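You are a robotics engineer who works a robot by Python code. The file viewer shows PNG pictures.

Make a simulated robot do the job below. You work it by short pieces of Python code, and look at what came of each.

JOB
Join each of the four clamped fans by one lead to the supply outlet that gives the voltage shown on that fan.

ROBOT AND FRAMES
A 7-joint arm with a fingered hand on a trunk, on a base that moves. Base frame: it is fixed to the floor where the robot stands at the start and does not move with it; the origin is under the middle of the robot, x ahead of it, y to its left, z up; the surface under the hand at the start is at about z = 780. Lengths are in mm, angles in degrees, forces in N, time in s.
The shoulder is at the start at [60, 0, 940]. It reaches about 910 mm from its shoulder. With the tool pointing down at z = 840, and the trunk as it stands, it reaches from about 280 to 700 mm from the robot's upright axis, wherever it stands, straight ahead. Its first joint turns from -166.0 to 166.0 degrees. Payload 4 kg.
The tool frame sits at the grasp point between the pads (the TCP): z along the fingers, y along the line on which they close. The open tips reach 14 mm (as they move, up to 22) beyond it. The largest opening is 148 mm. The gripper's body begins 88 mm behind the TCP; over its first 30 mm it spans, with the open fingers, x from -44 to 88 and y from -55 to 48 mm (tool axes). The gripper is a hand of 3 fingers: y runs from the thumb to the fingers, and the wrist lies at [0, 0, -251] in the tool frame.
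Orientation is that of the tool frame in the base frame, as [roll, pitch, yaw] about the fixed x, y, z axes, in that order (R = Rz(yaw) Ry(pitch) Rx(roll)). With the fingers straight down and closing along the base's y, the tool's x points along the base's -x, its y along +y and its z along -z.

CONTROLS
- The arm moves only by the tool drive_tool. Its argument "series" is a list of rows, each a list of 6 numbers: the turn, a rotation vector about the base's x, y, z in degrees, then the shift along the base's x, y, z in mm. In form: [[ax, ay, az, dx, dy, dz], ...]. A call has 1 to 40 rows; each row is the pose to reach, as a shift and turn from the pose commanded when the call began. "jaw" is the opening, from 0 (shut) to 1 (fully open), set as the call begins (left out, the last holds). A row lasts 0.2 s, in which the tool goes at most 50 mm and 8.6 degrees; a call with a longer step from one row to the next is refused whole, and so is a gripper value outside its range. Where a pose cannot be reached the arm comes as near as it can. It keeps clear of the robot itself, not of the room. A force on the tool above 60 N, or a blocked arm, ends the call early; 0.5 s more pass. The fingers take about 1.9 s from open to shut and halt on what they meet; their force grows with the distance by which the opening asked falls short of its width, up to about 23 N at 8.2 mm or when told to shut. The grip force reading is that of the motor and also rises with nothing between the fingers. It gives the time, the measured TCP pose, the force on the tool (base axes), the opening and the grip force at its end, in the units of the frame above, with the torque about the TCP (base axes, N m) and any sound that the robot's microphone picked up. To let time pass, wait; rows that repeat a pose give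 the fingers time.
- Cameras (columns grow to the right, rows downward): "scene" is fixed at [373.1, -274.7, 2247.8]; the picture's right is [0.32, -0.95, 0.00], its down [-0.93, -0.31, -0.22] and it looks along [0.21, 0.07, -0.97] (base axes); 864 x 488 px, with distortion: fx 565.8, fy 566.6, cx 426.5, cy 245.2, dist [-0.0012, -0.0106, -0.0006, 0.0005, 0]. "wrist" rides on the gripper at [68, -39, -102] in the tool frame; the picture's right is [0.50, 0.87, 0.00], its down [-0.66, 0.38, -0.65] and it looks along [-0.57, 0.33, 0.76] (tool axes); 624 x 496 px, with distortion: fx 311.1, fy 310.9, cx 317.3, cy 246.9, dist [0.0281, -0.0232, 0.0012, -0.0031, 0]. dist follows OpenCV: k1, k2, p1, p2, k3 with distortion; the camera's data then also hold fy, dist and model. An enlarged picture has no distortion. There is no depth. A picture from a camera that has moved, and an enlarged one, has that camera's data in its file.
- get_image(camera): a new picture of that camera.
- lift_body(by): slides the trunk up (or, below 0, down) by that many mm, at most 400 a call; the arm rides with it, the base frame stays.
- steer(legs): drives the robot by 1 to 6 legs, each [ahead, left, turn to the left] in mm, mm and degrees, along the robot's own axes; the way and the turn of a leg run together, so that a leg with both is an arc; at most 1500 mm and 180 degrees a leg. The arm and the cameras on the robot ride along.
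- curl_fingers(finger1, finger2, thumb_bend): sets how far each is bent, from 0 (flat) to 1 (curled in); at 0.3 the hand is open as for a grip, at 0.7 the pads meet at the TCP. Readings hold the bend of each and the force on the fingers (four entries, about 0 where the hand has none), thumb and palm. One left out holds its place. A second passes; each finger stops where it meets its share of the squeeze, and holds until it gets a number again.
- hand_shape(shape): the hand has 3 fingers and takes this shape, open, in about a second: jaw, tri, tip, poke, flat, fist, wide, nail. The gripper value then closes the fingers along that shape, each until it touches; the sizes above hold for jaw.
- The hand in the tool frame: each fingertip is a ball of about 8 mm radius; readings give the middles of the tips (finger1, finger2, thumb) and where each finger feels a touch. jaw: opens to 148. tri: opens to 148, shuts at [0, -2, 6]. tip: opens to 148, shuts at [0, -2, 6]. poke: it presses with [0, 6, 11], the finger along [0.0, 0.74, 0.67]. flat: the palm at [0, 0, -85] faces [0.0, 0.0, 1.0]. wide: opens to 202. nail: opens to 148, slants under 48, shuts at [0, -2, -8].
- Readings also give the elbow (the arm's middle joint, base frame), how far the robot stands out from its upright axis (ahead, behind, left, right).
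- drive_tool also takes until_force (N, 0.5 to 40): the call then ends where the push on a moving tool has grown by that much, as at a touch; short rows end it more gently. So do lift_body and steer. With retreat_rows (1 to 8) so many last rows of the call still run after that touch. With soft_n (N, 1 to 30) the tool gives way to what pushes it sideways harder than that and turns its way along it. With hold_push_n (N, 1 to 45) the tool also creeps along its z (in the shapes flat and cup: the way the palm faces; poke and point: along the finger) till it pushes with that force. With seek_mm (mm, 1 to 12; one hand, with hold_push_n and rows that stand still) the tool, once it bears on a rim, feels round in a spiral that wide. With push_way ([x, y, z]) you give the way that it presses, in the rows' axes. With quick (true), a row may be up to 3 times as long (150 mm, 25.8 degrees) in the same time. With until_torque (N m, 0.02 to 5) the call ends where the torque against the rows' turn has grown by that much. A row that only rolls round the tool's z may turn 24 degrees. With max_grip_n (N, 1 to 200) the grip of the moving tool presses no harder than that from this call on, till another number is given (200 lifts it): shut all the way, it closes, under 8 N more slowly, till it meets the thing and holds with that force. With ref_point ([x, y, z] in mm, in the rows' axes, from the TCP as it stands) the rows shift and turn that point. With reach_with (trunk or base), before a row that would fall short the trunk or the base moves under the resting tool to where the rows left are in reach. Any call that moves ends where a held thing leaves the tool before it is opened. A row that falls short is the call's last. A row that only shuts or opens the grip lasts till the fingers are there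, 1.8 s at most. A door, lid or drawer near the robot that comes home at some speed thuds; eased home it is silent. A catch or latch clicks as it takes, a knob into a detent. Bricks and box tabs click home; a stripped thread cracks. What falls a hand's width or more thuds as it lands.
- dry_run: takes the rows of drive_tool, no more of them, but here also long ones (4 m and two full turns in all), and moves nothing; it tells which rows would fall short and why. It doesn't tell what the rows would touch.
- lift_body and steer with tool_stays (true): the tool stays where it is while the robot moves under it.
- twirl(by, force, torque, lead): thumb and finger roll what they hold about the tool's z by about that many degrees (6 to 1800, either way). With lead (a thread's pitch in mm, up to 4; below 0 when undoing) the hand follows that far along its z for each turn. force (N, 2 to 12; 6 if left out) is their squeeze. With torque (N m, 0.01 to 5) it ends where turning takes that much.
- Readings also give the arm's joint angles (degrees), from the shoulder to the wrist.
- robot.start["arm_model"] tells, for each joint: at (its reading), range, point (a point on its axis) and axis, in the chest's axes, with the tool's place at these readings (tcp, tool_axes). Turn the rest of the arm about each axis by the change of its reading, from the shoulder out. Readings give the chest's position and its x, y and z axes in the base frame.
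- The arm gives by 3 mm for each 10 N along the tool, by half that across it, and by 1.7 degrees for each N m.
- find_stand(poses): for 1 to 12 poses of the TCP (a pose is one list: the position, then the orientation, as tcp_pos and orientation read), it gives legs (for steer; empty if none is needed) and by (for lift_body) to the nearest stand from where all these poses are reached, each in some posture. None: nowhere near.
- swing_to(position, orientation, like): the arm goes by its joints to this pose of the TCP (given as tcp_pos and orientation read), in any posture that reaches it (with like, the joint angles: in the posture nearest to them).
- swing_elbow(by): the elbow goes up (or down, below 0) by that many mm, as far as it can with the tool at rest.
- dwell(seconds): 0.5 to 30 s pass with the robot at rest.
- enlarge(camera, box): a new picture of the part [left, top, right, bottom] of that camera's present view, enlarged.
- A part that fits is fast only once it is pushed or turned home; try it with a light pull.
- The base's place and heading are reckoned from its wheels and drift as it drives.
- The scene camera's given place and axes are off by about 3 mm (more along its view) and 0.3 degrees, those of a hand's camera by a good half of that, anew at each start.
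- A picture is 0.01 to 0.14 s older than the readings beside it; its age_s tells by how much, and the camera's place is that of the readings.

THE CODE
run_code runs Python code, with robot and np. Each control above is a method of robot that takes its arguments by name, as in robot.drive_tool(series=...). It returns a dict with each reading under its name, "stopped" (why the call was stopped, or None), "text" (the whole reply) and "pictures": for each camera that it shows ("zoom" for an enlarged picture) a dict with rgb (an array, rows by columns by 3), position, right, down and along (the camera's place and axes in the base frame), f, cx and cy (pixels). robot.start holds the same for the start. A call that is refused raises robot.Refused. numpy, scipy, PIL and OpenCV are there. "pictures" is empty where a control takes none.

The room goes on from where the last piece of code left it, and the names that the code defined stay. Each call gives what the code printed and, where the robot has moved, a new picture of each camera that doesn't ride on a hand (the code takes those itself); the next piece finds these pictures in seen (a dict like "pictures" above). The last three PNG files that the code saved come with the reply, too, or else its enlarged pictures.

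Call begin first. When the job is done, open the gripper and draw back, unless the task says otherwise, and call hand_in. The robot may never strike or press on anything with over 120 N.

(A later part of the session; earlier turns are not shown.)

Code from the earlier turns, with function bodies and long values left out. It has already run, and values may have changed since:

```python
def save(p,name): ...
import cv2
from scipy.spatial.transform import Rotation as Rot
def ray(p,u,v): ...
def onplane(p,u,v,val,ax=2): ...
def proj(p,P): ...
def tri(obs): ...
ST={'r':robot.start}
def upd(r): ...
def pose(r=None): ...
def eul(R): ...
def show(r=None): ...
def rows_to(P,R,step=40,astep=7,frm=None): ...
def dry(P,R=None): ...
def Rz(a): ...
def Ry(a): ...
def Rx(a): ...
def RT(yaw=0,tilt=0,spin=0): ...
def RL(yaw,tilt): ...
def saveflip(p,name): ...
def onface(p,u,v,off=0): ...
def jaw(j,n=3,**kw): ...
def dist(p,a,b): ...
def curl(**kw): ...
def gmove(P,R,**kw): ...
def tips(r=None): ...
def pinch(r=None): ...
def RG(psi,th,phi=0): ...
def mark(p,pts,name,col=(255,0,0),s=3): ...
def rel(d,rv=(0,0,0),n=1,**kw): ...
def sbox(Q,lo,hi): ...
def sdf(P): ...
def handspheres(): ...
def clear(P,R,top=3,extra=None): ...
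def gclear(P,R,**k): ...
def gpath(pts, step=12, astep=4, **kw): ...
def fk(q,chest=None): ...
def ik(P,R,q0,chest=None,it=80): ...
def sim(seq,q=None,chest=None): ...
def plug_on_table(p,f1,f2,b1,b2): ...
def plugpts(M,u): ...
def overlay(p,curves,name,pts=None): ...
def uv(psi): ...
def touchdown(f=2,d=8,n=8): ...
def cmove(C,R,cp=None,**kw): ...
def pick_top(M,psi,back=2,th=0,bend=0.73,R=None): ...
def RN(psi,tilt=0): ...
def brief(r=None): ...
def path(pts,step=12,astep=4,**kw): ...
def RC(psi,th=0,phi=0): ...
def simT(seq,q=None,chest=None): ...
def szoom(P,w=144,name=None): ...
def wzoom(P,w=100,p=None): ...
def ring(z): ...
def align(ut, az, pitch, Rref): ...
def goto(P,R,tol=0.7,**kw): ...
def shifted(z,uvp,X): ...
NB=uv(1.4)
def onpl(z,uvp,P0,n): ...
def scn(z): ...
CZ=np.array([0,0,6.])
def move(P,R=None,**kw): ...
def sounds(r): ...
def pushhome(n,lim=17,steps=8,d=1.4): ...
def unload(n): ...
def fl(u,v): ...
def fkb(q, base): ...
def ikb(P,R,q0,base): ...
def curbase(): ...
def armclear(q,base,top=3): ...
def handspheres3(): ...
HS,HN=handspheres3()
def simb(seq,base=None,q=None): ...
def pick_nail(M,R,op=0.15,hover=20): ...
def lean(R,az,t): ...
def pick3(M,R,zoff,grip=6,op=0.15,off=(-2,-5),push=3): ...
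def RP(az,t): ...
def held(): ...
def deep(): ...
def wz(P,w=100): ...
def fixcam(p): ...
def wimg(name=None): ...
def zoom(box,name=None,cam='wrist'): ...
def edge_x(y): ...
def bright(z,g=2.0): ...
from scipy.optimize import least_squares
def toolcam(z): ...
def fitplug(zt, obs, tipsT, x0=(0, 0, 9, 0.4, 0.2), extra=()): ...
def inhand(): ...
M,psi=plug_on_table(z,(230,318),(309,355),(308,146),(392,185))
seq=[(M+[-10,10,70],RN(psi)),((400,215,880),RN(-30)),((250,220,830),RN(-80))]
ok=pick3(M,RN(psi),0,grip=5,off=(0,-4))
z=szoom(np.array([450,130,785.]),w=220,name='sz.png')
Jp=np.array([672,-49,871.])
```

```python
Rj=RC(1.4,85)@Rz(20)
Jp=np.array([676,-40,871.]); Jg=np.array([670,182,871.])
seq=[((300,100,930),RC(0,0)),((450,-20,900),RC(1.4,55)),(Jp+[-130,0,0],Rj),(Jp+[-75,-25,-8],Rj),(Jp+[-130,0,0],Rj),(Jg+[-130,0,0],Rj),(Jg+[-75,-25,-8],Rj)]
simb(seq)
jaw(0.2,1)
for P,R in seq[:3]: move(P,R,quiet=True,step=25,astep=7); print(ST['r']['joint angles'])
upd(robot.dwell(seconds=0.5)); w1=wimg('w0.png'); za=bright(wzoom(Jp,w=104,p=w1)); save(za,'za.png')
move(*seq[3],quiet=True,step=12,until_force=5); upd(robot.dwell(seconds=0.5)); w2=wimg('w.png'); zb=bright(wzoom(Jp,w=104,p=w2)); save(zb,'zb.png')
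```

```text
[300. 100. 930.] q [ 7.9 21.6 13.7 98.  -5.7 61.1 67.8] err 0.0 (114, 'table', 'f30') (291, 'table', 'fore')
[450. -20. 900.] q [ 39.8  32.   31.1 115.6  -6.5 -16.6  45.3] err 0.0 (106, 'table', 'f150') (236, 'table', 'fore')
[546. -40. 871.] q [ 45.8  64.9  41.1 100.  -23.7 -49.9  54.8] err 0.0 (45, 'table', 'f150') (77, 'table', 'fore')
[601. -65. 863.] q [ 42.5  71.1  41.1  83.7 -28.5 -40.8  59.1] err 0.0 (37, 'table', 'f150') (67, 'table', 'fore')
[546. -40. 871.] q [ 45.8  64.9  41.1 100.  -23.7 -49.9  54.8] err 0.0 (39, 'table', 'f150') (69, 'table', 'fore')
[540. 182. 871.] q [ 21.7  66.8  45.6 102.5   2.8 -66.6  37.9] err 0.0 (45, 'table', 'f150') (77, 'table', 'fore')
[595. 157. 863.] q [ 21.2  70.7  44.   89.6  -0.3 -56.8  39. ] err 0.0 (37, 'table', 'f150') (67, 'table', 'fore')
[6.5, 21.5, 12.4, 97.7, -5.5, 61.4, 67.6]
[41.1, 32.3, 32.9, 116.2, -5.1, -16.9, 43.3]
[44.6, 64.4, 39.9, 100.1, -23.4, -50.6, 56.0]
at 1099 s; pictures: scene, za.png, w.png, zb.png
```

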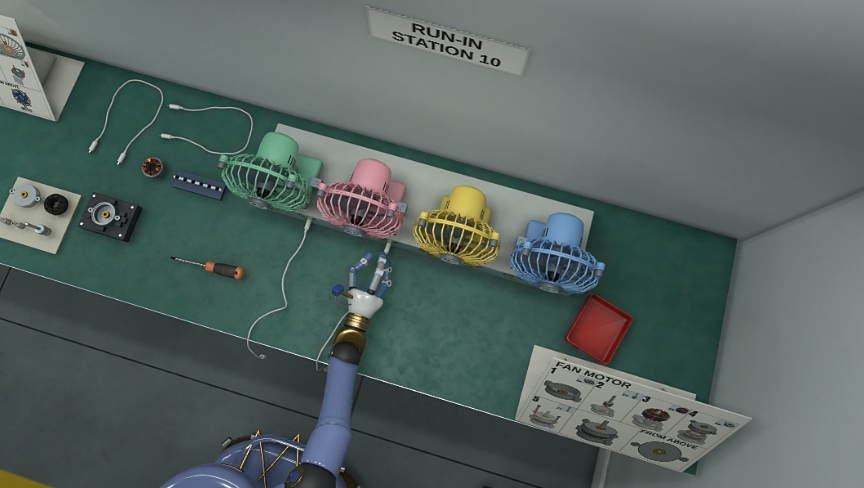

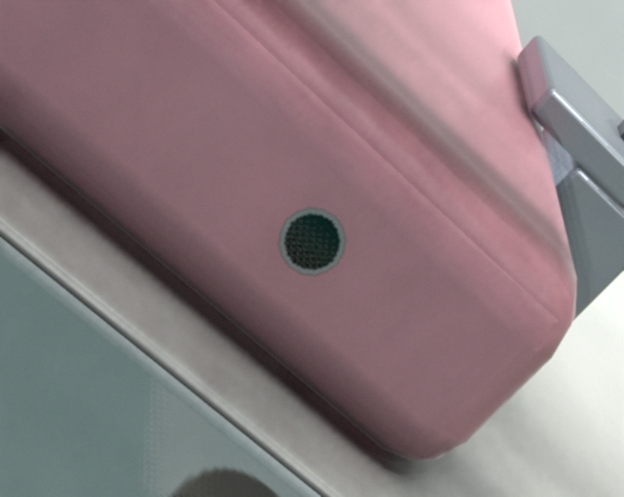

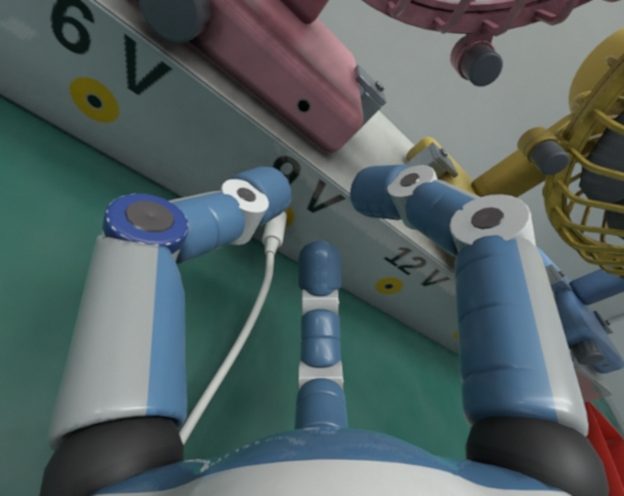

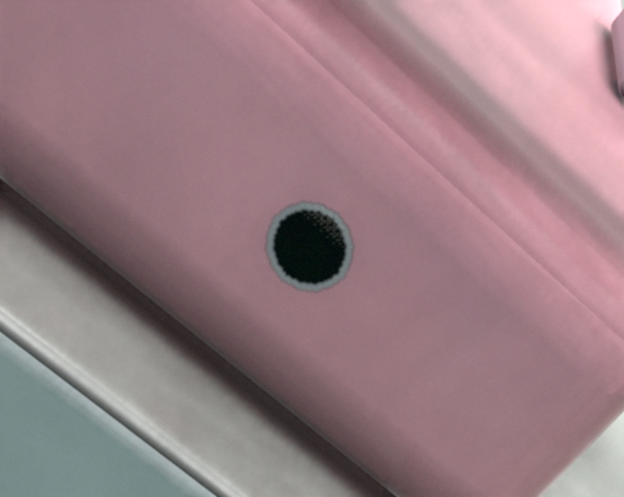

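```python
def jack(z,near=(312,248)):
    a=z['rgb'].astype(float); g=a.max(2); bg=np.median(g)
    m=(g<bg*0.5).astype(np.uint8); m=cv2.morphologyEx(m,cv2.MORPH_CLOSE,np.ones((5,5))); m=cv2.morphologyEx(m,cv2.MORPH_OPEN,np.ones((5,5)))
    cs,_=cv2.findContours(m,cv2.RETR_EXTERNAL,cv2.CHAIN_APPROX_NONE); best=None
    for c in cs:
        if len(c)<40: continue
        el=cv2.fitEllipse(c); A=cv2.contourArea(c)
        if A/(np.pi*el[1][0]*el[1][1]/4)<0.88 or max(el[1])>130 or min(el[1])/max(el[1])<0.5: continue
        d=np.hypot(el[0][0]-near[0],el[0][1]-near[1])
        if best is None or d<best[0]: best=(d,el)
    return best and best[1]
obs=[(za,*jack(za)[0]),(zb,*jack(zb)[0])]; print(obs[0][1:],obs[1][1:])
move(Jp+[-85,-70,0],Rj,quiet=True,step=12,until_force=5); upd(robot.dwell(seconds=0.5)); zc=bright(wzoom(Jp,w=104)); obs.append((zc,*jack(zc)[0]))
move(Jp+[-85,20,-10],Rj,quiet=True,step=15,until_force=5); upd(robot.dwell(seconds=0.5)); zd=bright(wzoom(Jp,w=104)); 
if jack(zd): obs.append((zd,*jack(zd)[0]))
JP,res=tri(obs); print('pink',JP,res)
for z_,_,_ in obs: e=jack(z_); print('dia %.2f'%(max(e[1])/z_['f']*((JP-z_['position'])@np.array(z_['along']))))
move(Jp+[-130,20,0],Rj,quiet=True,step=15)
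obs=[]
for k,d in enumerate([[-130,0,0],[-85,-70,0],[-75,-25,-8],[-85,20,-10]]):
    move(Jg+d,Rj,quiet=True,step=22); upd(robot.dwell(seconds=0.5)); w=wimg('w.png' if k==2 else None); zc=bright(wzoom(Jg,w=104,p=w)); e=jack(zc); print(e)
    if e: obs.append((zc,*e[0]))
    if k==2: save(zc,'zb.png')
JG,res=tri(obs); print('green',JG,res)
move(Jg+[-150,0,20],Rj,quiet=True,step=20); wimg('w0.png')
```

```text
(311.7062683105469, 241.32470703125) (309.1717224121094, 246.57147216796875)
pink [675.4 -39.4 871.6] [0.4, 0.4, 0.2, 0.1]
dia 6.42
dia 6.69
dia 7.75
dia 6.42
((292.2218322753906, 219.07510375976562), (52.64229202270508, 54.959468841552734), 179.28895568847656)
((262.7992858886719, 224.20022583007812), (70.36732482910156, 94.07691955566406), 149.6992950439453)
((277.4714660644531, 215.613525390625), (69.74705505371094, 75.25808715820312), 148.46539306640625)
((294.60137939453125, 233.1829071044922), (56.842098236083984, 63.034576416015625), 71.78916931152344)
green [667.1 186.  871.8] [0.9, 1.0, 0.4, 0.5]
at 1117 s; pictures: scene, w.png, zb.png, w0.png
```

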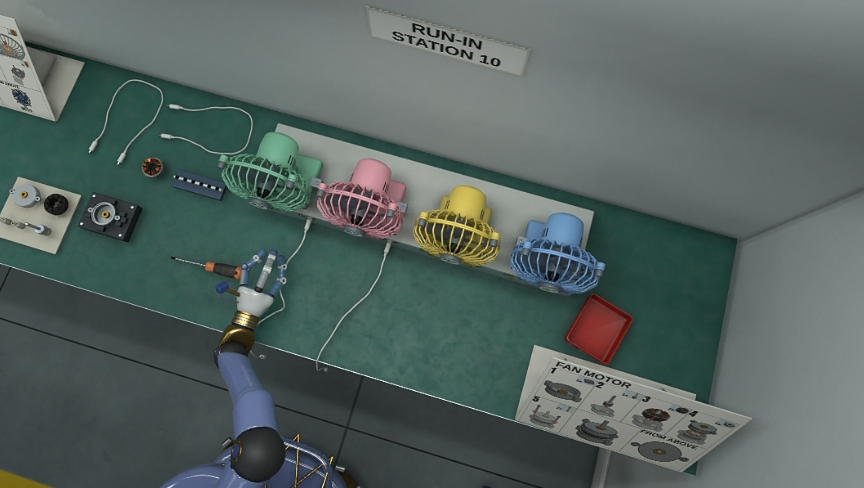

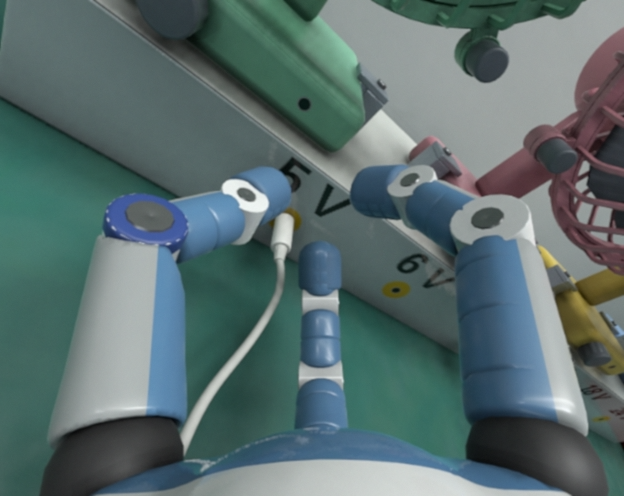

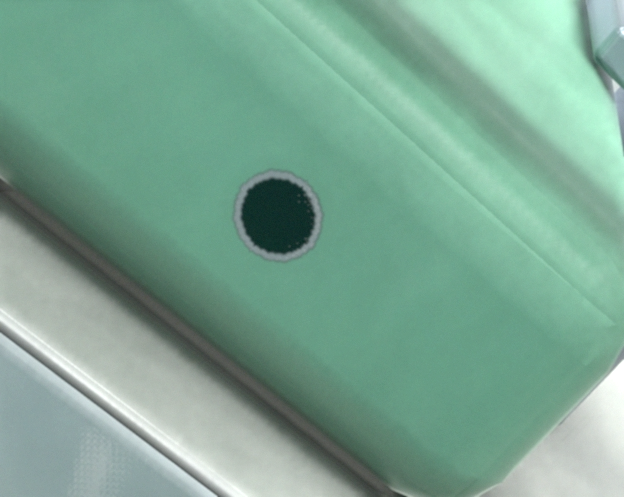

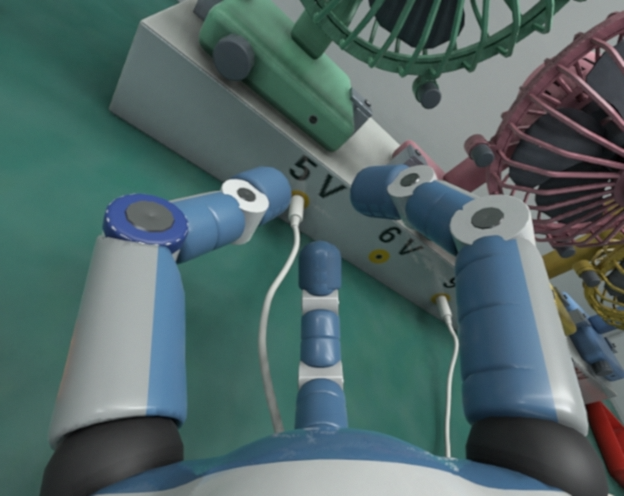

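```python
w3=wimg(); w2s=dict(w2); w2s['position']=np.array(w2['position'])+(JG-JP)
K,res=tri([(w3,430,96),(w2s,484,66)]); print('clip rel jack',K-JG,res)
K2,res=tri([(w3,232,60),(w2s,172,14)]); print('knob rel jack',K2-JG,res)
zs=szoom(np.array([300,130,700.]),w=144,name='sz.png')
seq=[((420,160,920),RC(1.4,45)),((280,150,930),RC(0,0)),((220,150,900),RC(90,0)),((190,160,800),RC(180,-5)),((190,160,720),RC(180,-20))]
simb(seq)
for P,R in seq: move(P,R,quiet=True,step=25,astep=8); print(ST['r']['joint angles'])
jaw(0.28,3); p1=wimg('w.png')
```

```text
clip rel jack [-10.4 -48.5  71. ] [0.3, 0.3]
knob rel jack [-2.2 69.3 -6.7] [1.0, 1.0]
[420. 160. 920.] q [ 12.6  23.8  28.5 114.9  83.  -16.9 -21.7] err 0.0 (74, 'table', 'f150') (127, 'table', 'fore')
[280. 150. 930.] q [ 32.9  28.6  56.  101.2 153.9 -64.3 -88.3] err 0.0 (131, 'table', 'f150') (301, 'table', 'fore')
[220. 150. 900.] q [  50.4   36.6   79.9  116.5  138.9  -63.2 -161.2] err 0.0 (139, 'table', 'f150') (302, 'table', 'chest')
[190. 160. 800.] q [  48.6   91.5   99.1  131.6   89.9  -97.2 -172. ] err 236.8 (102, 'table', 'f150') (213, 'table', 'upper')
[190. 160. 720.] q [   3.4   33.7   22.7  143.2   50.   -22.5 -157. ] err 220.4 (98, 'table', 'f150') (235, 'table', 'fore')
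[13.0, 24.1, 29.2, 114.8, 82.7, -17.2, -21.6]
[36.0, 30.5, 61.1, 101.9, 150.7, -65.3, -85.3]
[51.1, 42.3, 84.4, 116.2, 133.4, -67.7, -156.6]
!! SHORT by 56.1 [42.5, 99.0, 113.5, 124.1, 93.2, -114.8, -172.8] ['out of reach, approached as far as the arm can: row 7 (row 7: joint 6, 7 at its end (1 is at the shoulder); short by 11.0 mm and 10.0 degrees)']
[42.5, 99.0, 113.5, 124.1, 93.2, -114.8, -172.8]
!! SHORT by 133.8 [42.6, 98.9, 113.2, 124.4, 93.2, -114.8, -172.5] ['out of reach, approached as far as the arm can: row 1 (row 1: joint 6, 7 at its end (1 is at the shoulder); short by 18.0 mm and 7.0 degrees)']
[42.6, 98.9, 113.2, 124.4, 93.2, -114.8, -172.5]
at 1126 s; pictures: scene, sz.png, w.png
```

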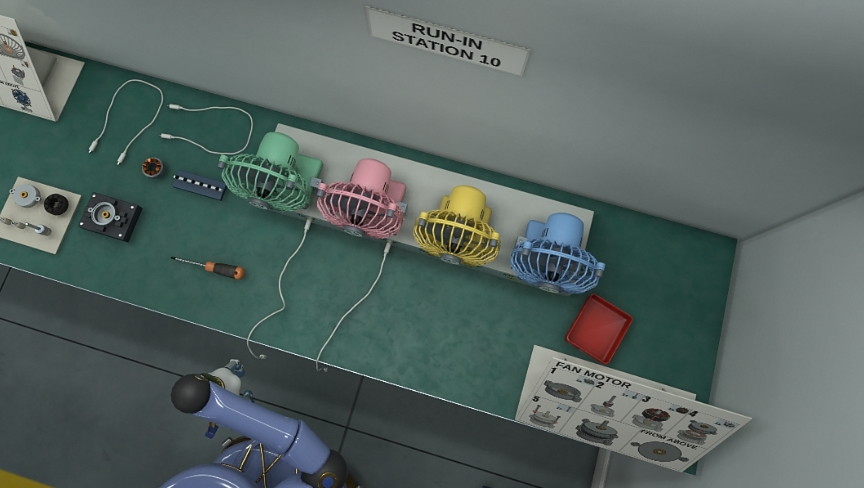

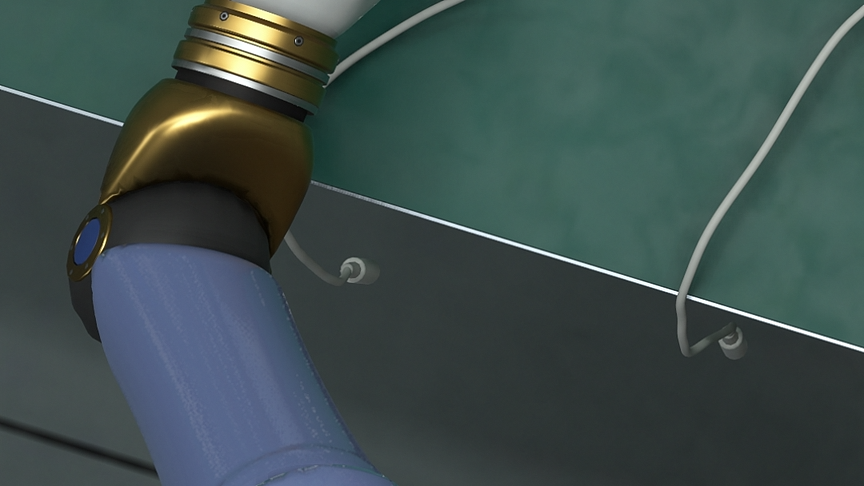

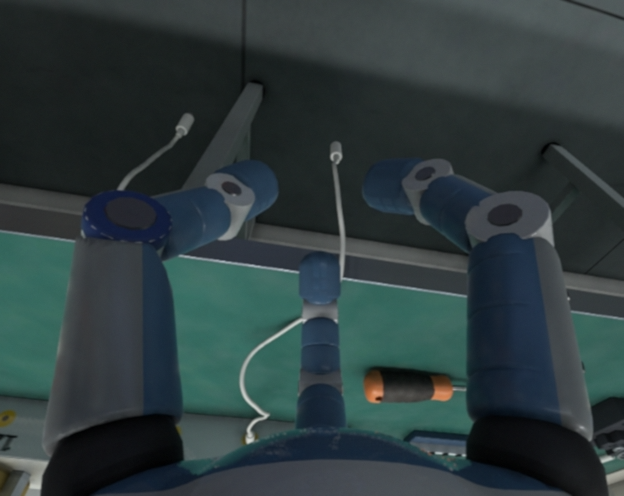

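```python
def jsim(q1,q0=None,base=None,n=25):
    base=base or curbase(); q0=np.array(ST['r']['joint angles'] if q0 is None else q0,float); cl=(999,);ca=(999,); P=[]
    for t in np.linspace(0,1,n):
        q=q0+(np.array(q1)-q0)*t; p_,R_=fkb(q,base)[:2]; P.append(p_)
        cl=min(cl,clear(p_,R_)[0]); ca=min(ca,armclear(q,base)[0])
    P=np.array(P); print('range',P.min(0),P.max(0),cl,ca); return cl[0],ca[0]
print(pose()[0],eul(pose()[1]))
T=np.array([190,160,900.]); R=RC(180,-5)
q1,e=ikb(T,R,[0,15,10,115,-5,45,-110],curbase()); print(q1,e)
jsim(q1)
def simq(seq,base=None,q=None):
    base=base or curbase(); q=np.array(ST['r']['joint angles'] if q is None else q,float); cur=fkb(q,base)[:2]; W=0; C=999; A=999; out=[]
    for T,R in seq:
        T=np.array(T,float); worst=0; cl=(999,); ca=(999,)
        for row in rows_to(T,R,20,5,frm=cur):
            Ti,Ri=cur[0]+row[3:],Rot.from_rotvec(row[:3],degrees=True).as_matrix()@cur[1]
            q,e=ikb(Ti,Ri,q,base); worst=max(worst,e); cl=min(cl,clear(Ti,Ri)[0]); ca=min(ca,armclear(q,base)[0])
        out.append('%s q %s err %.1f %s %s'%(T,q,worst,cl,ca)); cur=(T,R); W=max(W,worst); C=min(C,cl[0]); A=min(A,ca[0])
    return W,C,A,q,out
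def run(seq,step=25,astep=7,minc=8,check=None,j5max=100,**kw):
    W,C,A,q,out=simq(seq)
    if W>2 or C<minc or A<25 or abs(q[4])>j5max:
        print('NOT RUN'); print('\n'.join(out)); return False
    for P,R in seq:
        move(P,R,quiet=True,step=step,astep=astep,**kw); r=ST['r']; print(r['tcp_pos'],r['joint angles'],r['finger forces'],r.get('touch') if check else '')
        if r['stopped'] or np.linalg.norm(pose()[0]-np.array(P))>8 or (check and not check()): print('HALT'); return False
    return True
```

```text
[206.1 153.8 852.8] [-179.7    2.5  162.8]
[  -3.5    5.3   11.6  126.4   -3.4   43.7 -102.4] 0.00036340922537749
range [190.  154.4 820. ] [306.9 383.4 900. ] (31, 'table', 'f270') (219, 'table', 'upper')
at 1126 s; pictures: none, as the robot has not moved
```

```python
r=upd(robot.lift_body(by=120)); print(curbase())
T2=T+[0,0,curbase()[3]-1004.9]
r=upd(robot.swing_to(position=list(map(float,T2)),orientation=list(map(float,eul(R))),like=list(map(float,q1)))); show(); print(r['joint angles'])
r=upd(robot.lift_body(by=-120)); print(curbase()); show()
run([((190,160,800),RC(180,-8)),((195,160,740),RC(180,-20))])
upd(robot.dwell(seconds=0.5)); p2=wimg('w.png')
```

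```text
(-215.1, 75.2, 0.2, 1124.7)
t 1133.2 pos [190.5, 160.1, 1019.6] ori [-177.6, 4.2, -149.9] F [-0.5, -0.1, -0.2] T [0.03, -0.03, 0.03] w 41.7 gf 0.2 ff [0.0, 0.0, 0.0, 0.0, 0.1, 0.0] stop None
[0.6, 5.7, 15.9, 126.2, -4.0, 43.7, -102.0]
(-214.0, 74.7, 0.2, 1007.7)
t 1135.2 pos [189.8, 161.4, 899.7] ori [-177.6, 4.3, -149.8] F [-0.5, 0.6, -0.5] T [0.01, 0.04, -0.01] w 41.7 gf 0.0 ff [0.0, 0.0, 0.0, 0.0, 0.1, 0.1] stop None
[188.7, 157.3, 799.8] [-6.8, 17.9, 8.8, 134.3, -12.8, 21.0, -93.3] [0.0, 0.0, 0.0, 0.0, 0.0, 0.1] 
[195.9, 162.5, 740.3] [-40.2, 29.8, -23.3, 142.9, -21.9, -10.4, -75.9] [0.0, 0.0, 0.0, 0.0, 0.1, 0.1]
at 1138 s; pictures: scene, w.png
```

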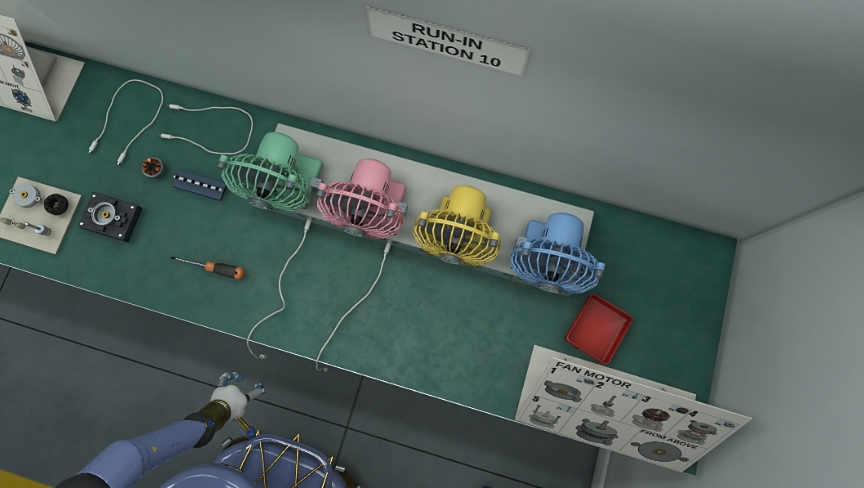

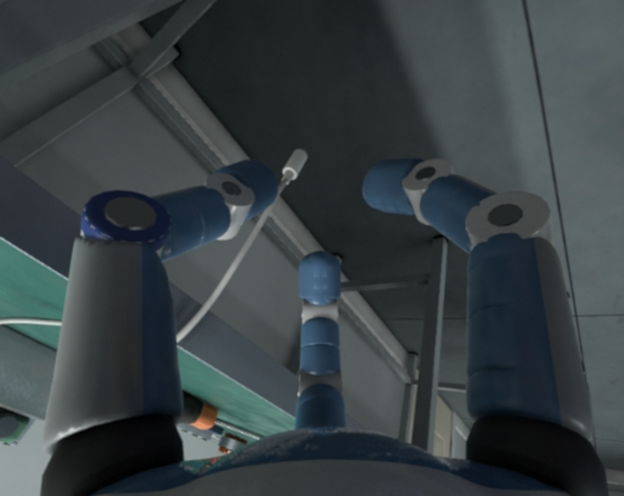

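```python
Mh,res=tri([(p1,336,152),(p2,295,163)]); print(Mh,res)
Mh4,res=tri([(p1,185,124),(scn(zs),733,346)]); print('other',Mh4,res)
Rh=RC(180,-30)
run([(Mh+[-75,35,45],Rh)],step=15); upd(robot.dwell(seconds=0.5)); za=bright(wzoom(Mh,w=104)); save(za,'za.png')
run([(Mh+[-45,-8,5],Rh)],step=12); upd(robot.dwell(seconds=0.5)); zb=bright(wzoom(Mh,w=140)); save(zb,'zb.png'); wimg('w.png')
```

```text
[277.7 185.  622.9] [1.3, 1.3]
other [299.4   4.5 582.9] [5.3, 5.3]
[202.0, 219.7, 666.8] [-59.9, 52.4, -27.5, 139.0, -0.2, -29.7, -73.3] [0.0, 0.1, 0.1, 0.1, 0.0, 0.0] 
[233.8, 177.5, 628.4] [-49.3, 60.7, -26.7, 134.2, -6.9, -36.3, -73.1] [0.0, 0.1, 0.0, 0.0, 0.1, 0.1]
at 1142 s; pictures: scene, za.png, zb.png, w.png
```

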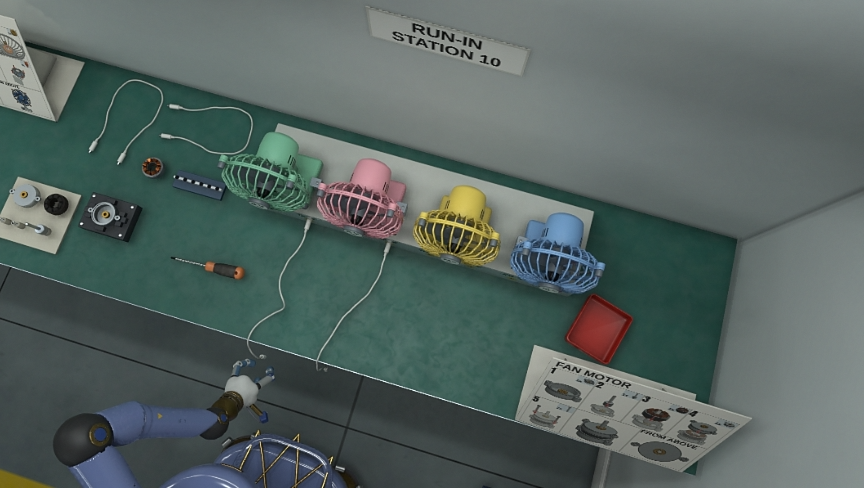

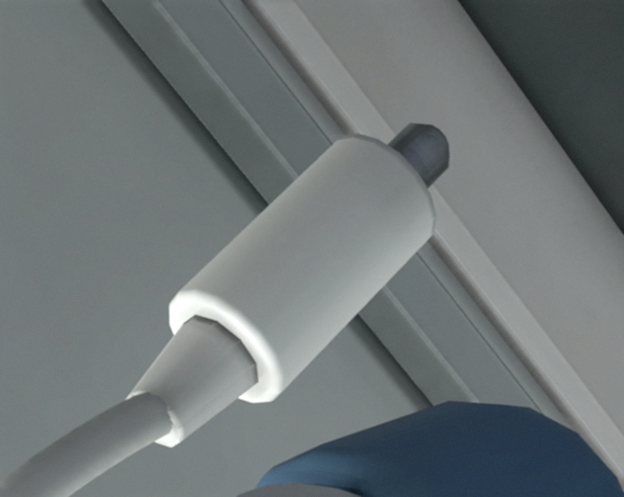

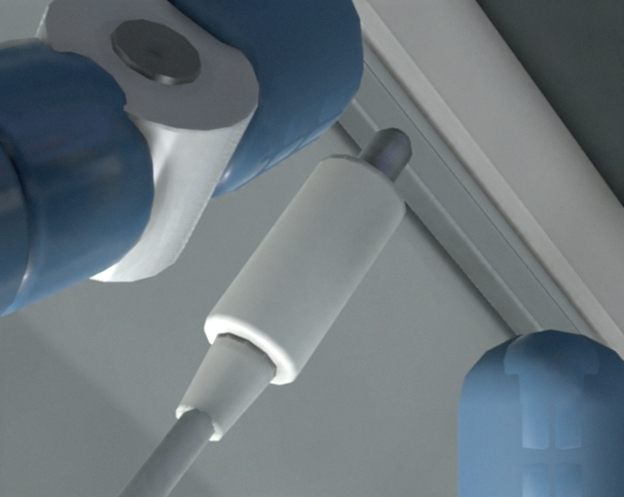

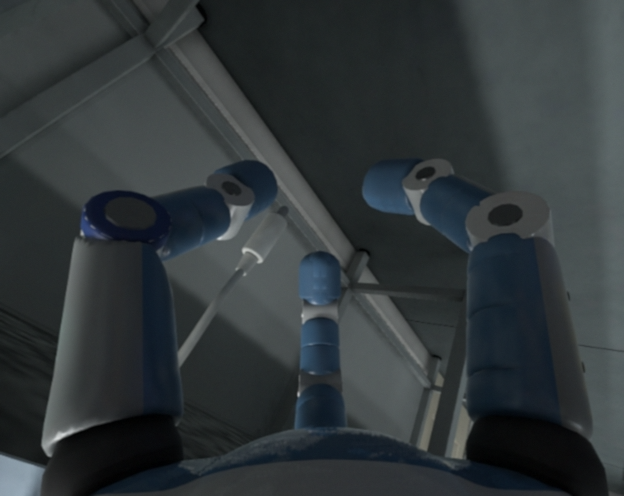

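```python
def fithang(views):
    def mk(x):
        u=np.array([x[3],x[4],-1.]); return np.array(x[:3]),u/np.linalg.norm(u)
    def res(x):
        M,u=mk(x); r=[]
        for cam,ob in views:
            for s,a,b in ob:
                o,w=ray(cam,a,b); d=M+u*s-o; r+=list((d-w*(d@w))/0.25)
        return r
    s=least_squares(res,[*Mh,0,0]); M,u=mk(s.x); print('M',M,'u',np.round(u,2).tolist(),'cost %.1f'%s.cost); return M,u
def curve3(pa,A,pb,B):
    B=np.array(B,float); t=np.linspace(0,len(B)-1,120); Bi=np.c_[np.interp(t,range(len(B)),B[:,0]),np.interp(t,range(len(B)),B[:,1])]
    out=[]
    for a in A:
        c=[]
        for b in Bi:
            o1,w1=ray(pa,*a);o2,w2=ray(pb,*b); n=np.cross(w1,w2); c.append(abs((o2-o1)@n)/np.linalg.norm(n))
        b=Bi[int(np.argmin(c))]; out.append(tri([(pa,*a),(pb,*b)])[0])
    return np.array(out)
Mh,Uh=fithang([(za,[(-12.7,221,352),(-23,152,421),(19.5,423,150)]),(zb,[(-12.7,249,352),(-23,198,425),(19.5,389,151)])])
C3=curve3(p1,[(336,170),(339,195),(343,225),(343,250),(342,275)],p2,[(285,183),(262,215),(240,255),(215,295),(195,322),(178,340)]); print(C3-Mh)
```

```text
M [276.6 185.8 625.6] u [-0.03, -0.01, -1.0] cost 1.0
[[  5.3   1.   28.2]
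 [ 21.4   8.1  49.4]
 [ 26.1  12.1  92.9]
 [ 27.4  11.4 126.6]
 [ 36.2  12.2 148.3]]
at 1142 s; pictures: none, as the robot has not moved
```

```python
Rh=RC(192,-21)
G=Mh-Uh*3.0
print(clear(G-Rh@CZ,Rh))
cmove(G-uv(12)*28,Rh,cp=CZ,step=8); 
cmove(G,Rh,cp=CZ,step=5); upd(robot.dwell(seconds=1.0)); brief(); print(ST['r']['joint angles'])
print('chuck',pose()[0]+pose()[1]@CZ,G)
zb=bright(zoom([240,140,410,310])); overlay(zb,plugpts(Mh,Uh),'zb.png',pts=[pose()[0]+pose()[1]@CZ]); wimg('w.png')
```

```text
[(28, 'table', 'body'), (362, 'supply', 'f270'), (374, 'cage', 'body')]
[276.4, 187.8, 632.8] F [-0.3, -0.3, -1.0] w 41.7 tips [[25.0, 14.3, 5.7], [-24.7, 13.9, 6.1], [0.5, -29.3, 5.9]] ff [0.1, 0.1, 0.0, 0.0, 0.0, 0.0] touch None 
[-32.9, 54.4, -19.2, 122.7, -34.9, -20.3, -72.6]
chuck [278.5 188.3 627.2] [276.7 185.8 628.6]
at 1150 s; pictures: scene, zb.png, w.png
```

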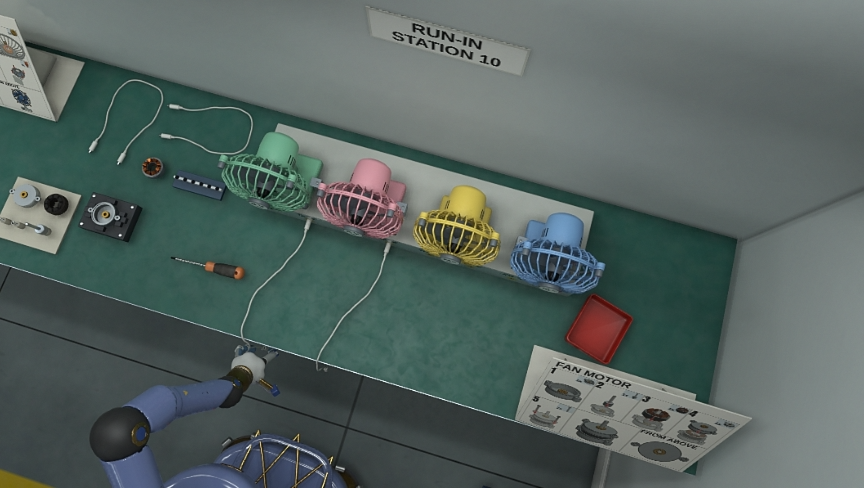

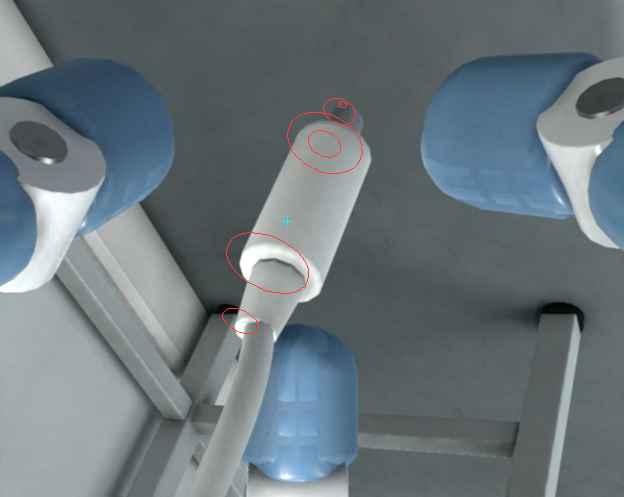

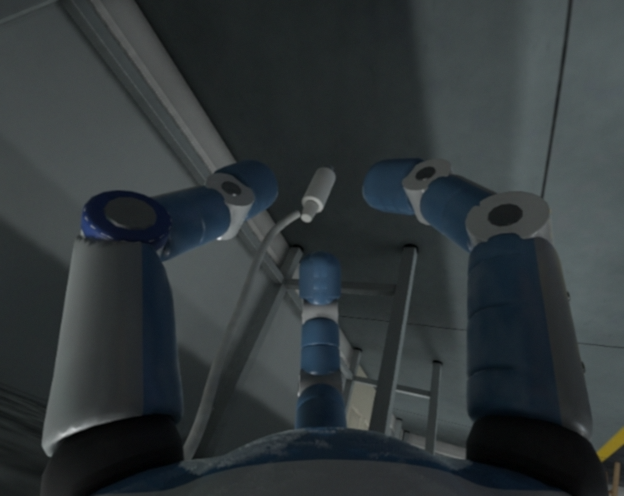

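```python
Rh=RC(180,-30)
pa=wimg()
run([(Mh+[-60,25,10],Rh)],step=12); upd(robot.dwell(seconds=3)); pa=wimg('w0.png')
run([(Mh+[-40,-25,-25],Rh)],step=12); upd(robot.dwell(seconds=0.5)); pb=wimg('w.png')
```

```text
[214.4, 209.0, 638.1] [-57.8, 59.1, -27.3, 135.4, -2.2, -32.7, -70.1] [0.0, 0.0, 0.0, 0.0, 0.0, 0.1] 
[237.5, 160.6, 599.0] [-48.0, 67.5, -27.4, 131.4, -8.3, -40.3, -70.6] [0.1, 0.1, 0.1, 0.0, 0.0, 0.0]
at 1162 s; pictures: scene, w0.png, w.png
```

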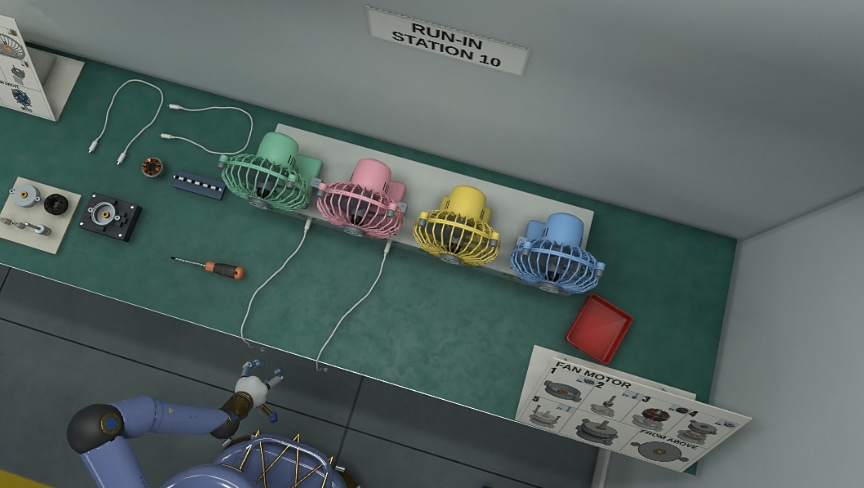

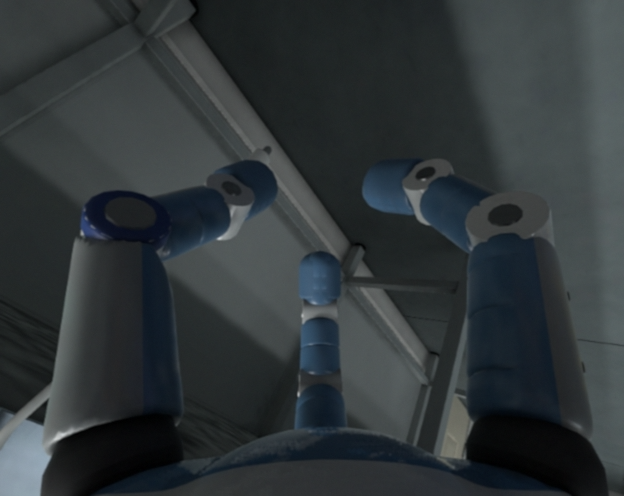

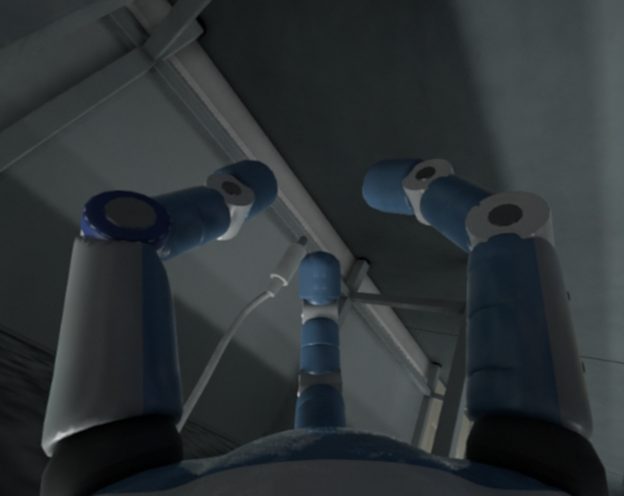

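```python
Tp,res=tri([(pa,267,150),(pb,303,240)]); print(Tp,res); Mh=Tp+[0,0,20]
zb=bright(wzoom(Mh,w=124,p=pb)); save(zb,'zb.png')
run([(Mh+[-75,35,45],Rh)],step=15); upd(robot.dwell(seconds=0.5)); pc=wimg('w.png'); za=bright(wzoom(Mh,w=104,p=pc)); save(za,'za.png')
```

```text
[293.  200.3 570.1] [0.5, 0.5]
[217.5, 237.3, 635.3] [-60.1, 58.9, -26.7, 132.5, -0.8, -29.1, -69.5] [0.0, 0.0, 0.0, 0.1, 0.0, 0.0]
at 1170 s; pictures: scene, zb.png, w.png, za.png
```

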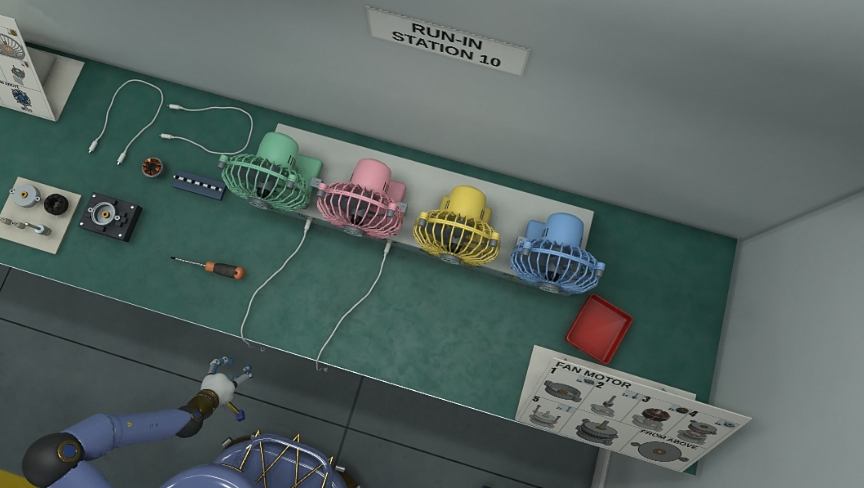

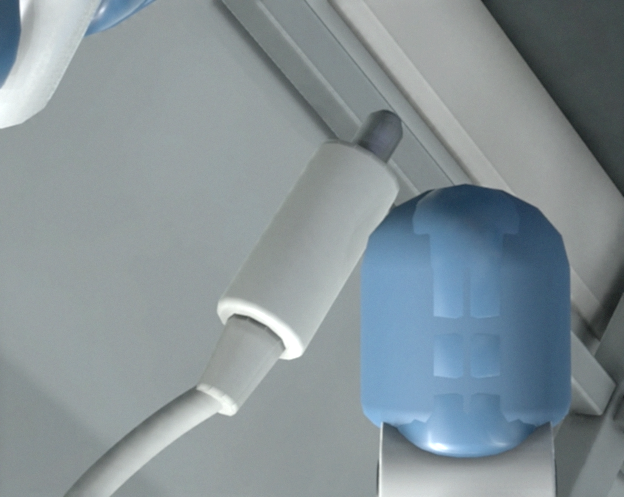

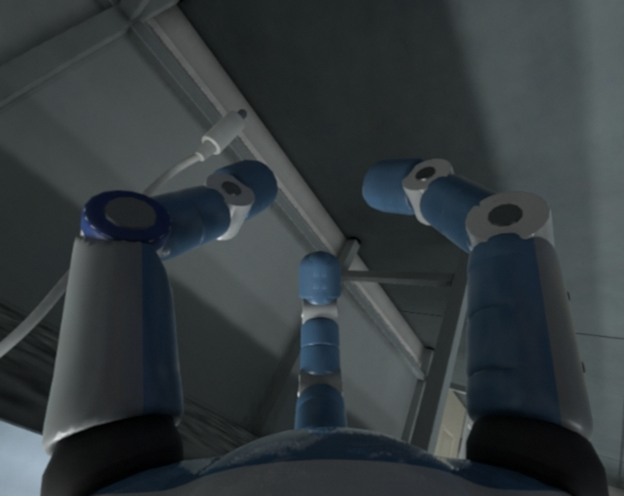

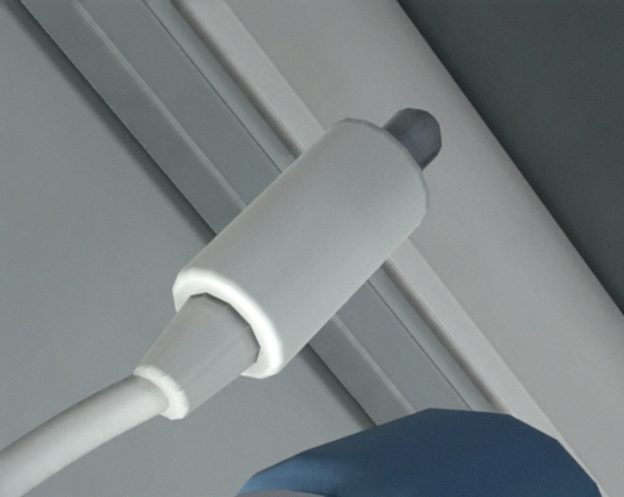

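```python
Mh,Uh=fithang([(za,[(-12.7,227,326),(-23,160,392),(19.5,415,136)]),(zb,[(-12.7,260,330),(-23,216,400),(19.5,382,131)])])
C3=curve3(pc,[(185,163),(165,178),(150,192),(60,290),(30,325)],pb,[(265,297),(245,313),(225,340),(205,380),(180,425)]); print(C3-Mh)
Rh=RC(185,-27)
G=Mh-Uh*3.0
print(clear(G-Rh@CZ,Rh))
cmove(G-uv(5)*35,Rh,cp=CZ,step=10)
cmove(G,Rh,cp=CZ,step=5); upd(robot.dwell(seconds=1.0)); brief(); print(ST['r']['joint angles'])
print('chuck',pose()[0]+pose()[1]@CZ,G)
zb=bright(zoom([240,140,410,310])); overlay(zb,plugpts(Mh,Uh),'zb.png',pts=[pose()[0]+pose()[1]@CZ]); wimg('w.png')
Rj=RC(1.4,85)@Rz(20)
seq=[((235,190,640),RC(185,-24)),((225,170,760),RC(180,-12)),((250,130,930),RC(180,0)),((290,90,950),RC(90,0)),((340,30,950),RC(0,10)),((450,-20,900),RC(1.4,55)),(JP+[-120,0,0],Rj),(JP+[-40,0,0],Rj)]
print('\n'.join(simq(seq)[4]))
```

```text
M [293.1 200.  590. ] u [0.01, 0.0, -1.0] cost 3.9
[[  2.   -2.5  31.2]
 [  6.6  -3.1  42.9]
 [  8.   -2.9  53.3]
 [ 12.1   2.9 104.3]
 [ 12.1   3.8 112.4]]
[(36, 'table', 'body'), (367, 'supply', 'f270'), (388, 'cage', 'body')]
[290.1, 199.7, 599.0] F [-1.1, 0.5, 0.2] w 41.7 tips [[25.0, 14.3, 5.7], [-24.7, 13.9, 6.1], [0.5, -29.3, 5.9]] ff [0.0, 0.0, 0.0, 0.1, 0.0, 0.0] touch None 
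[-42.2, 64.4, -24.2, 119.4, -18.5, -27.3, -70.6]
chuck [292.8 200.  593.7] [293.1 200.  593. ]
[235. 190. 640.] q [-44.8  55.  -25.2 131.8 -20.  -27.4 -71.5] err 0.0 (42, 'table', 'body') (119, 'table', 'fore')
[225. 170. 760.] q [ -8.2  27.3   8.7 131.  -35.1  12.7 -70.5] err 0.0 (59, 'table', 'f270') (168, 'table', 'fore')
[250. 130. 930.] q [  19.6   16.    31.7  109.    -9.8   57.7 -103.4] err 0.0 (65, 'table', 'f150') (241, 'table', 'fore')
[290.  90. 950.] q [ 10.6  18.8  15.2  99.   -5.4  63.  -23.5] err 0.0 (159, 'table', 'f150') (301, 'table', 'chest')
[340.  30. 950.] q [ 4.5 19.8 -1.8 97.4  2.  52.9 53. ] err 0.0 (169, 'table', 'f150') (301, 'table', 'chest')
[450. -20. 900.] q [ 50.   36.7  44.2 115.9  13.4 -17.5  19.7] err 0.0 (106, 'table', 'f150') (236, 'table', 'fore')
[555.4 -39.4 871.6] q [ 56.6  79.6  60.8  97.8 -22.3 -41.7  31. ] err 0.0 (45, 'table', 'f150') (77, 'table', 'fore')
[635.4 -39.4 871.6] q [ 45.8  84.2  62.   76.1 -23.4 -31.2  33.5] err 0.0 (22, 'cage', 'f30') (76, 'table', 'fore')
at 1181 s; pictures: scene, zb.png, w.png
```

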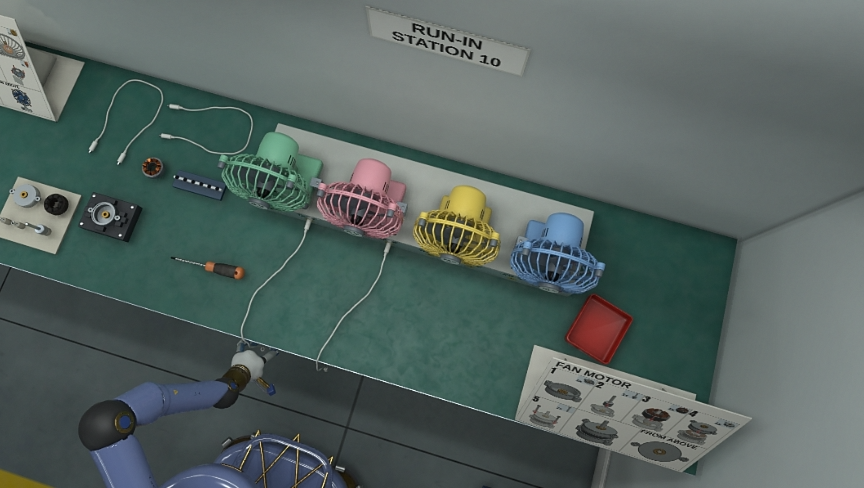

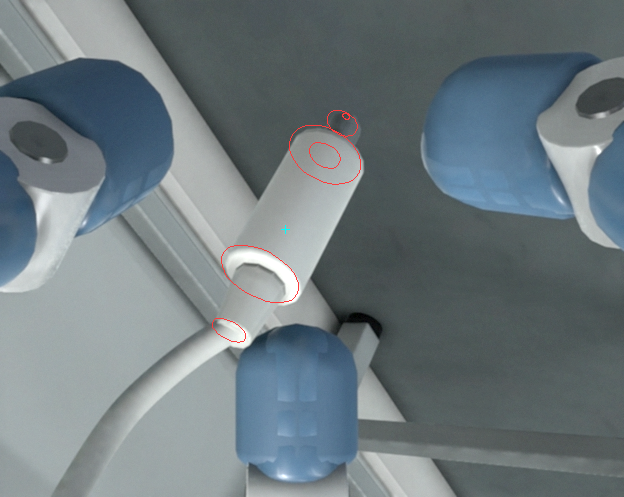

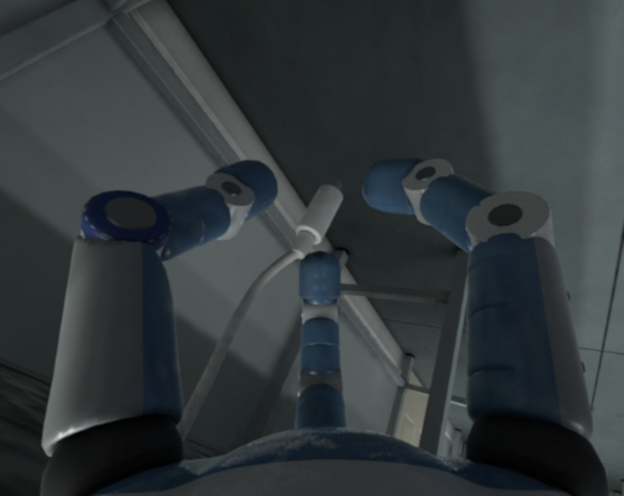

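```python
rel([0,0,-1],n=1)
jaw(0.16,2)
r=jaw(0,4,max_grip_n=6); brief()
zt=inhand(); save(zt,'za.png')
if held():
    ok=run(seq[:7],step=25,astep=8,check=held)
upd(robot.dwell(seconds=0.5)); brief()
zt=inhand(); save(zt,'zb.png'); wimg('w.png')
```

```text
[290.3, 201.4, 597.5] F [-0.7, 0.2, -0.5] w 8.0 tips [[10.5, 6.0, 6.2], [-9.7, 5.9, 5.8], [0.1, -12.2, 6.4]] ff [4.8, 5.8, 0.0, 0.1, 5.8, 0.0] touch [[4.3, 2.0, 6.9], [-6.3, 3.1, 5.3], [0.3, -7.0, 4.9]] 
[235.2, 187.1, 639.4] [-44.9, 55.0, -25.3, 132.0, -20.0, -27.8, -71.5] [4.7, 6.2, 0.0, 0.0, 5.9, 0.1] [[5.8, 1.4, 6.8], [-5.9, 2.0, 5.4], [0.1, -6.8, 4.6]]
!! SHORT by 4.2 [-8.2, 26.9, 9.2, 131.0, -34.4, 13.2, -71.2] []
[223.9, 172.8, 762.9] [-8.2, 26.9, 9.2, 131.0, -34.4, 13.2, -71.2] [5.1, 5.8, 0.0, 0.1, 5.7, 0.0] [[5.0, 1.9, 6.9], [-5.3, 4.3, 5.0], [0.0, -7.0, 4.5]]
[251.6, 127.7, 927.9] [18.7, 16.0, 30.4, 109.1, -9.4, 57.4, -104.0] [5.2, 5.7, 0.0, 0.0, 5.9, 0.1] [[5.2, 2.2, 7.3], [-4.9, 3.7, 5.6], [-0.1, -6.6, 7.1]]
[289.1, 91.9, 950.3] [8.9, 18.7, 13.6, 98.8, -4.8, 63.4, -23.7] [5.3, 5.6, 0.0, 0.1, 5.8, 0.0] [[5.1, 2.5, 7.0], [-5.2, 3.2, 4.3], [-0.3, -7.3, 6.3]]
[340.0, 28.9, 949.9] [2.5, 20.0, -4.0, 97.0, 2.7, 53.3, 52.5] [5.3, 5.6, 0.0, 0.0, 5.7, 0.0] [[5.1, 2.1, 7.3], [-5.1, 2.8, 4.6], [0.4, -7.3, 6.0]]
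[448.7, -21.9, 899.5] [50.6, 36.8, 45.3, 115.9, 15.7, -17.2, 17.0] [5.1, 5.5, 0.0, 0.0, 5.6, 0.0] [[4.4, 1.9, 5.8], [-4.2, 2.8, 5.1], [0.5, -6.6, 6.1]]
[554.7, -39.1, 871.4] [57.1, 81.2, 62.1, 97.9, -23.0, -41.8, 29.3] [5.1, 5.6, 0.0, 0.0, 5.7, 0.0] [[4.4, 2.1, 6.2], [-4.9, 2.5, 5.9], [0.5, -6.9, 6.5]]
[554.9, -38.3, 871.8] F [-0.7, -0.2, -0.7] w 7.9 tips [[8.5, 4.6, 5.0], [-9.7, 5.9, 5.8], [0.1, -12.2, 6.4]] ff [5.1, 5.5, 0.1, 0.1, 5.8, 0.0] touch [[4.8, 1.8, 6.0], [-5.6, 2.6, 5.5], [0.8, -7.3, 5.7]]
at 1202 s; pictures: scene, za.png, zb.png, w.png
```

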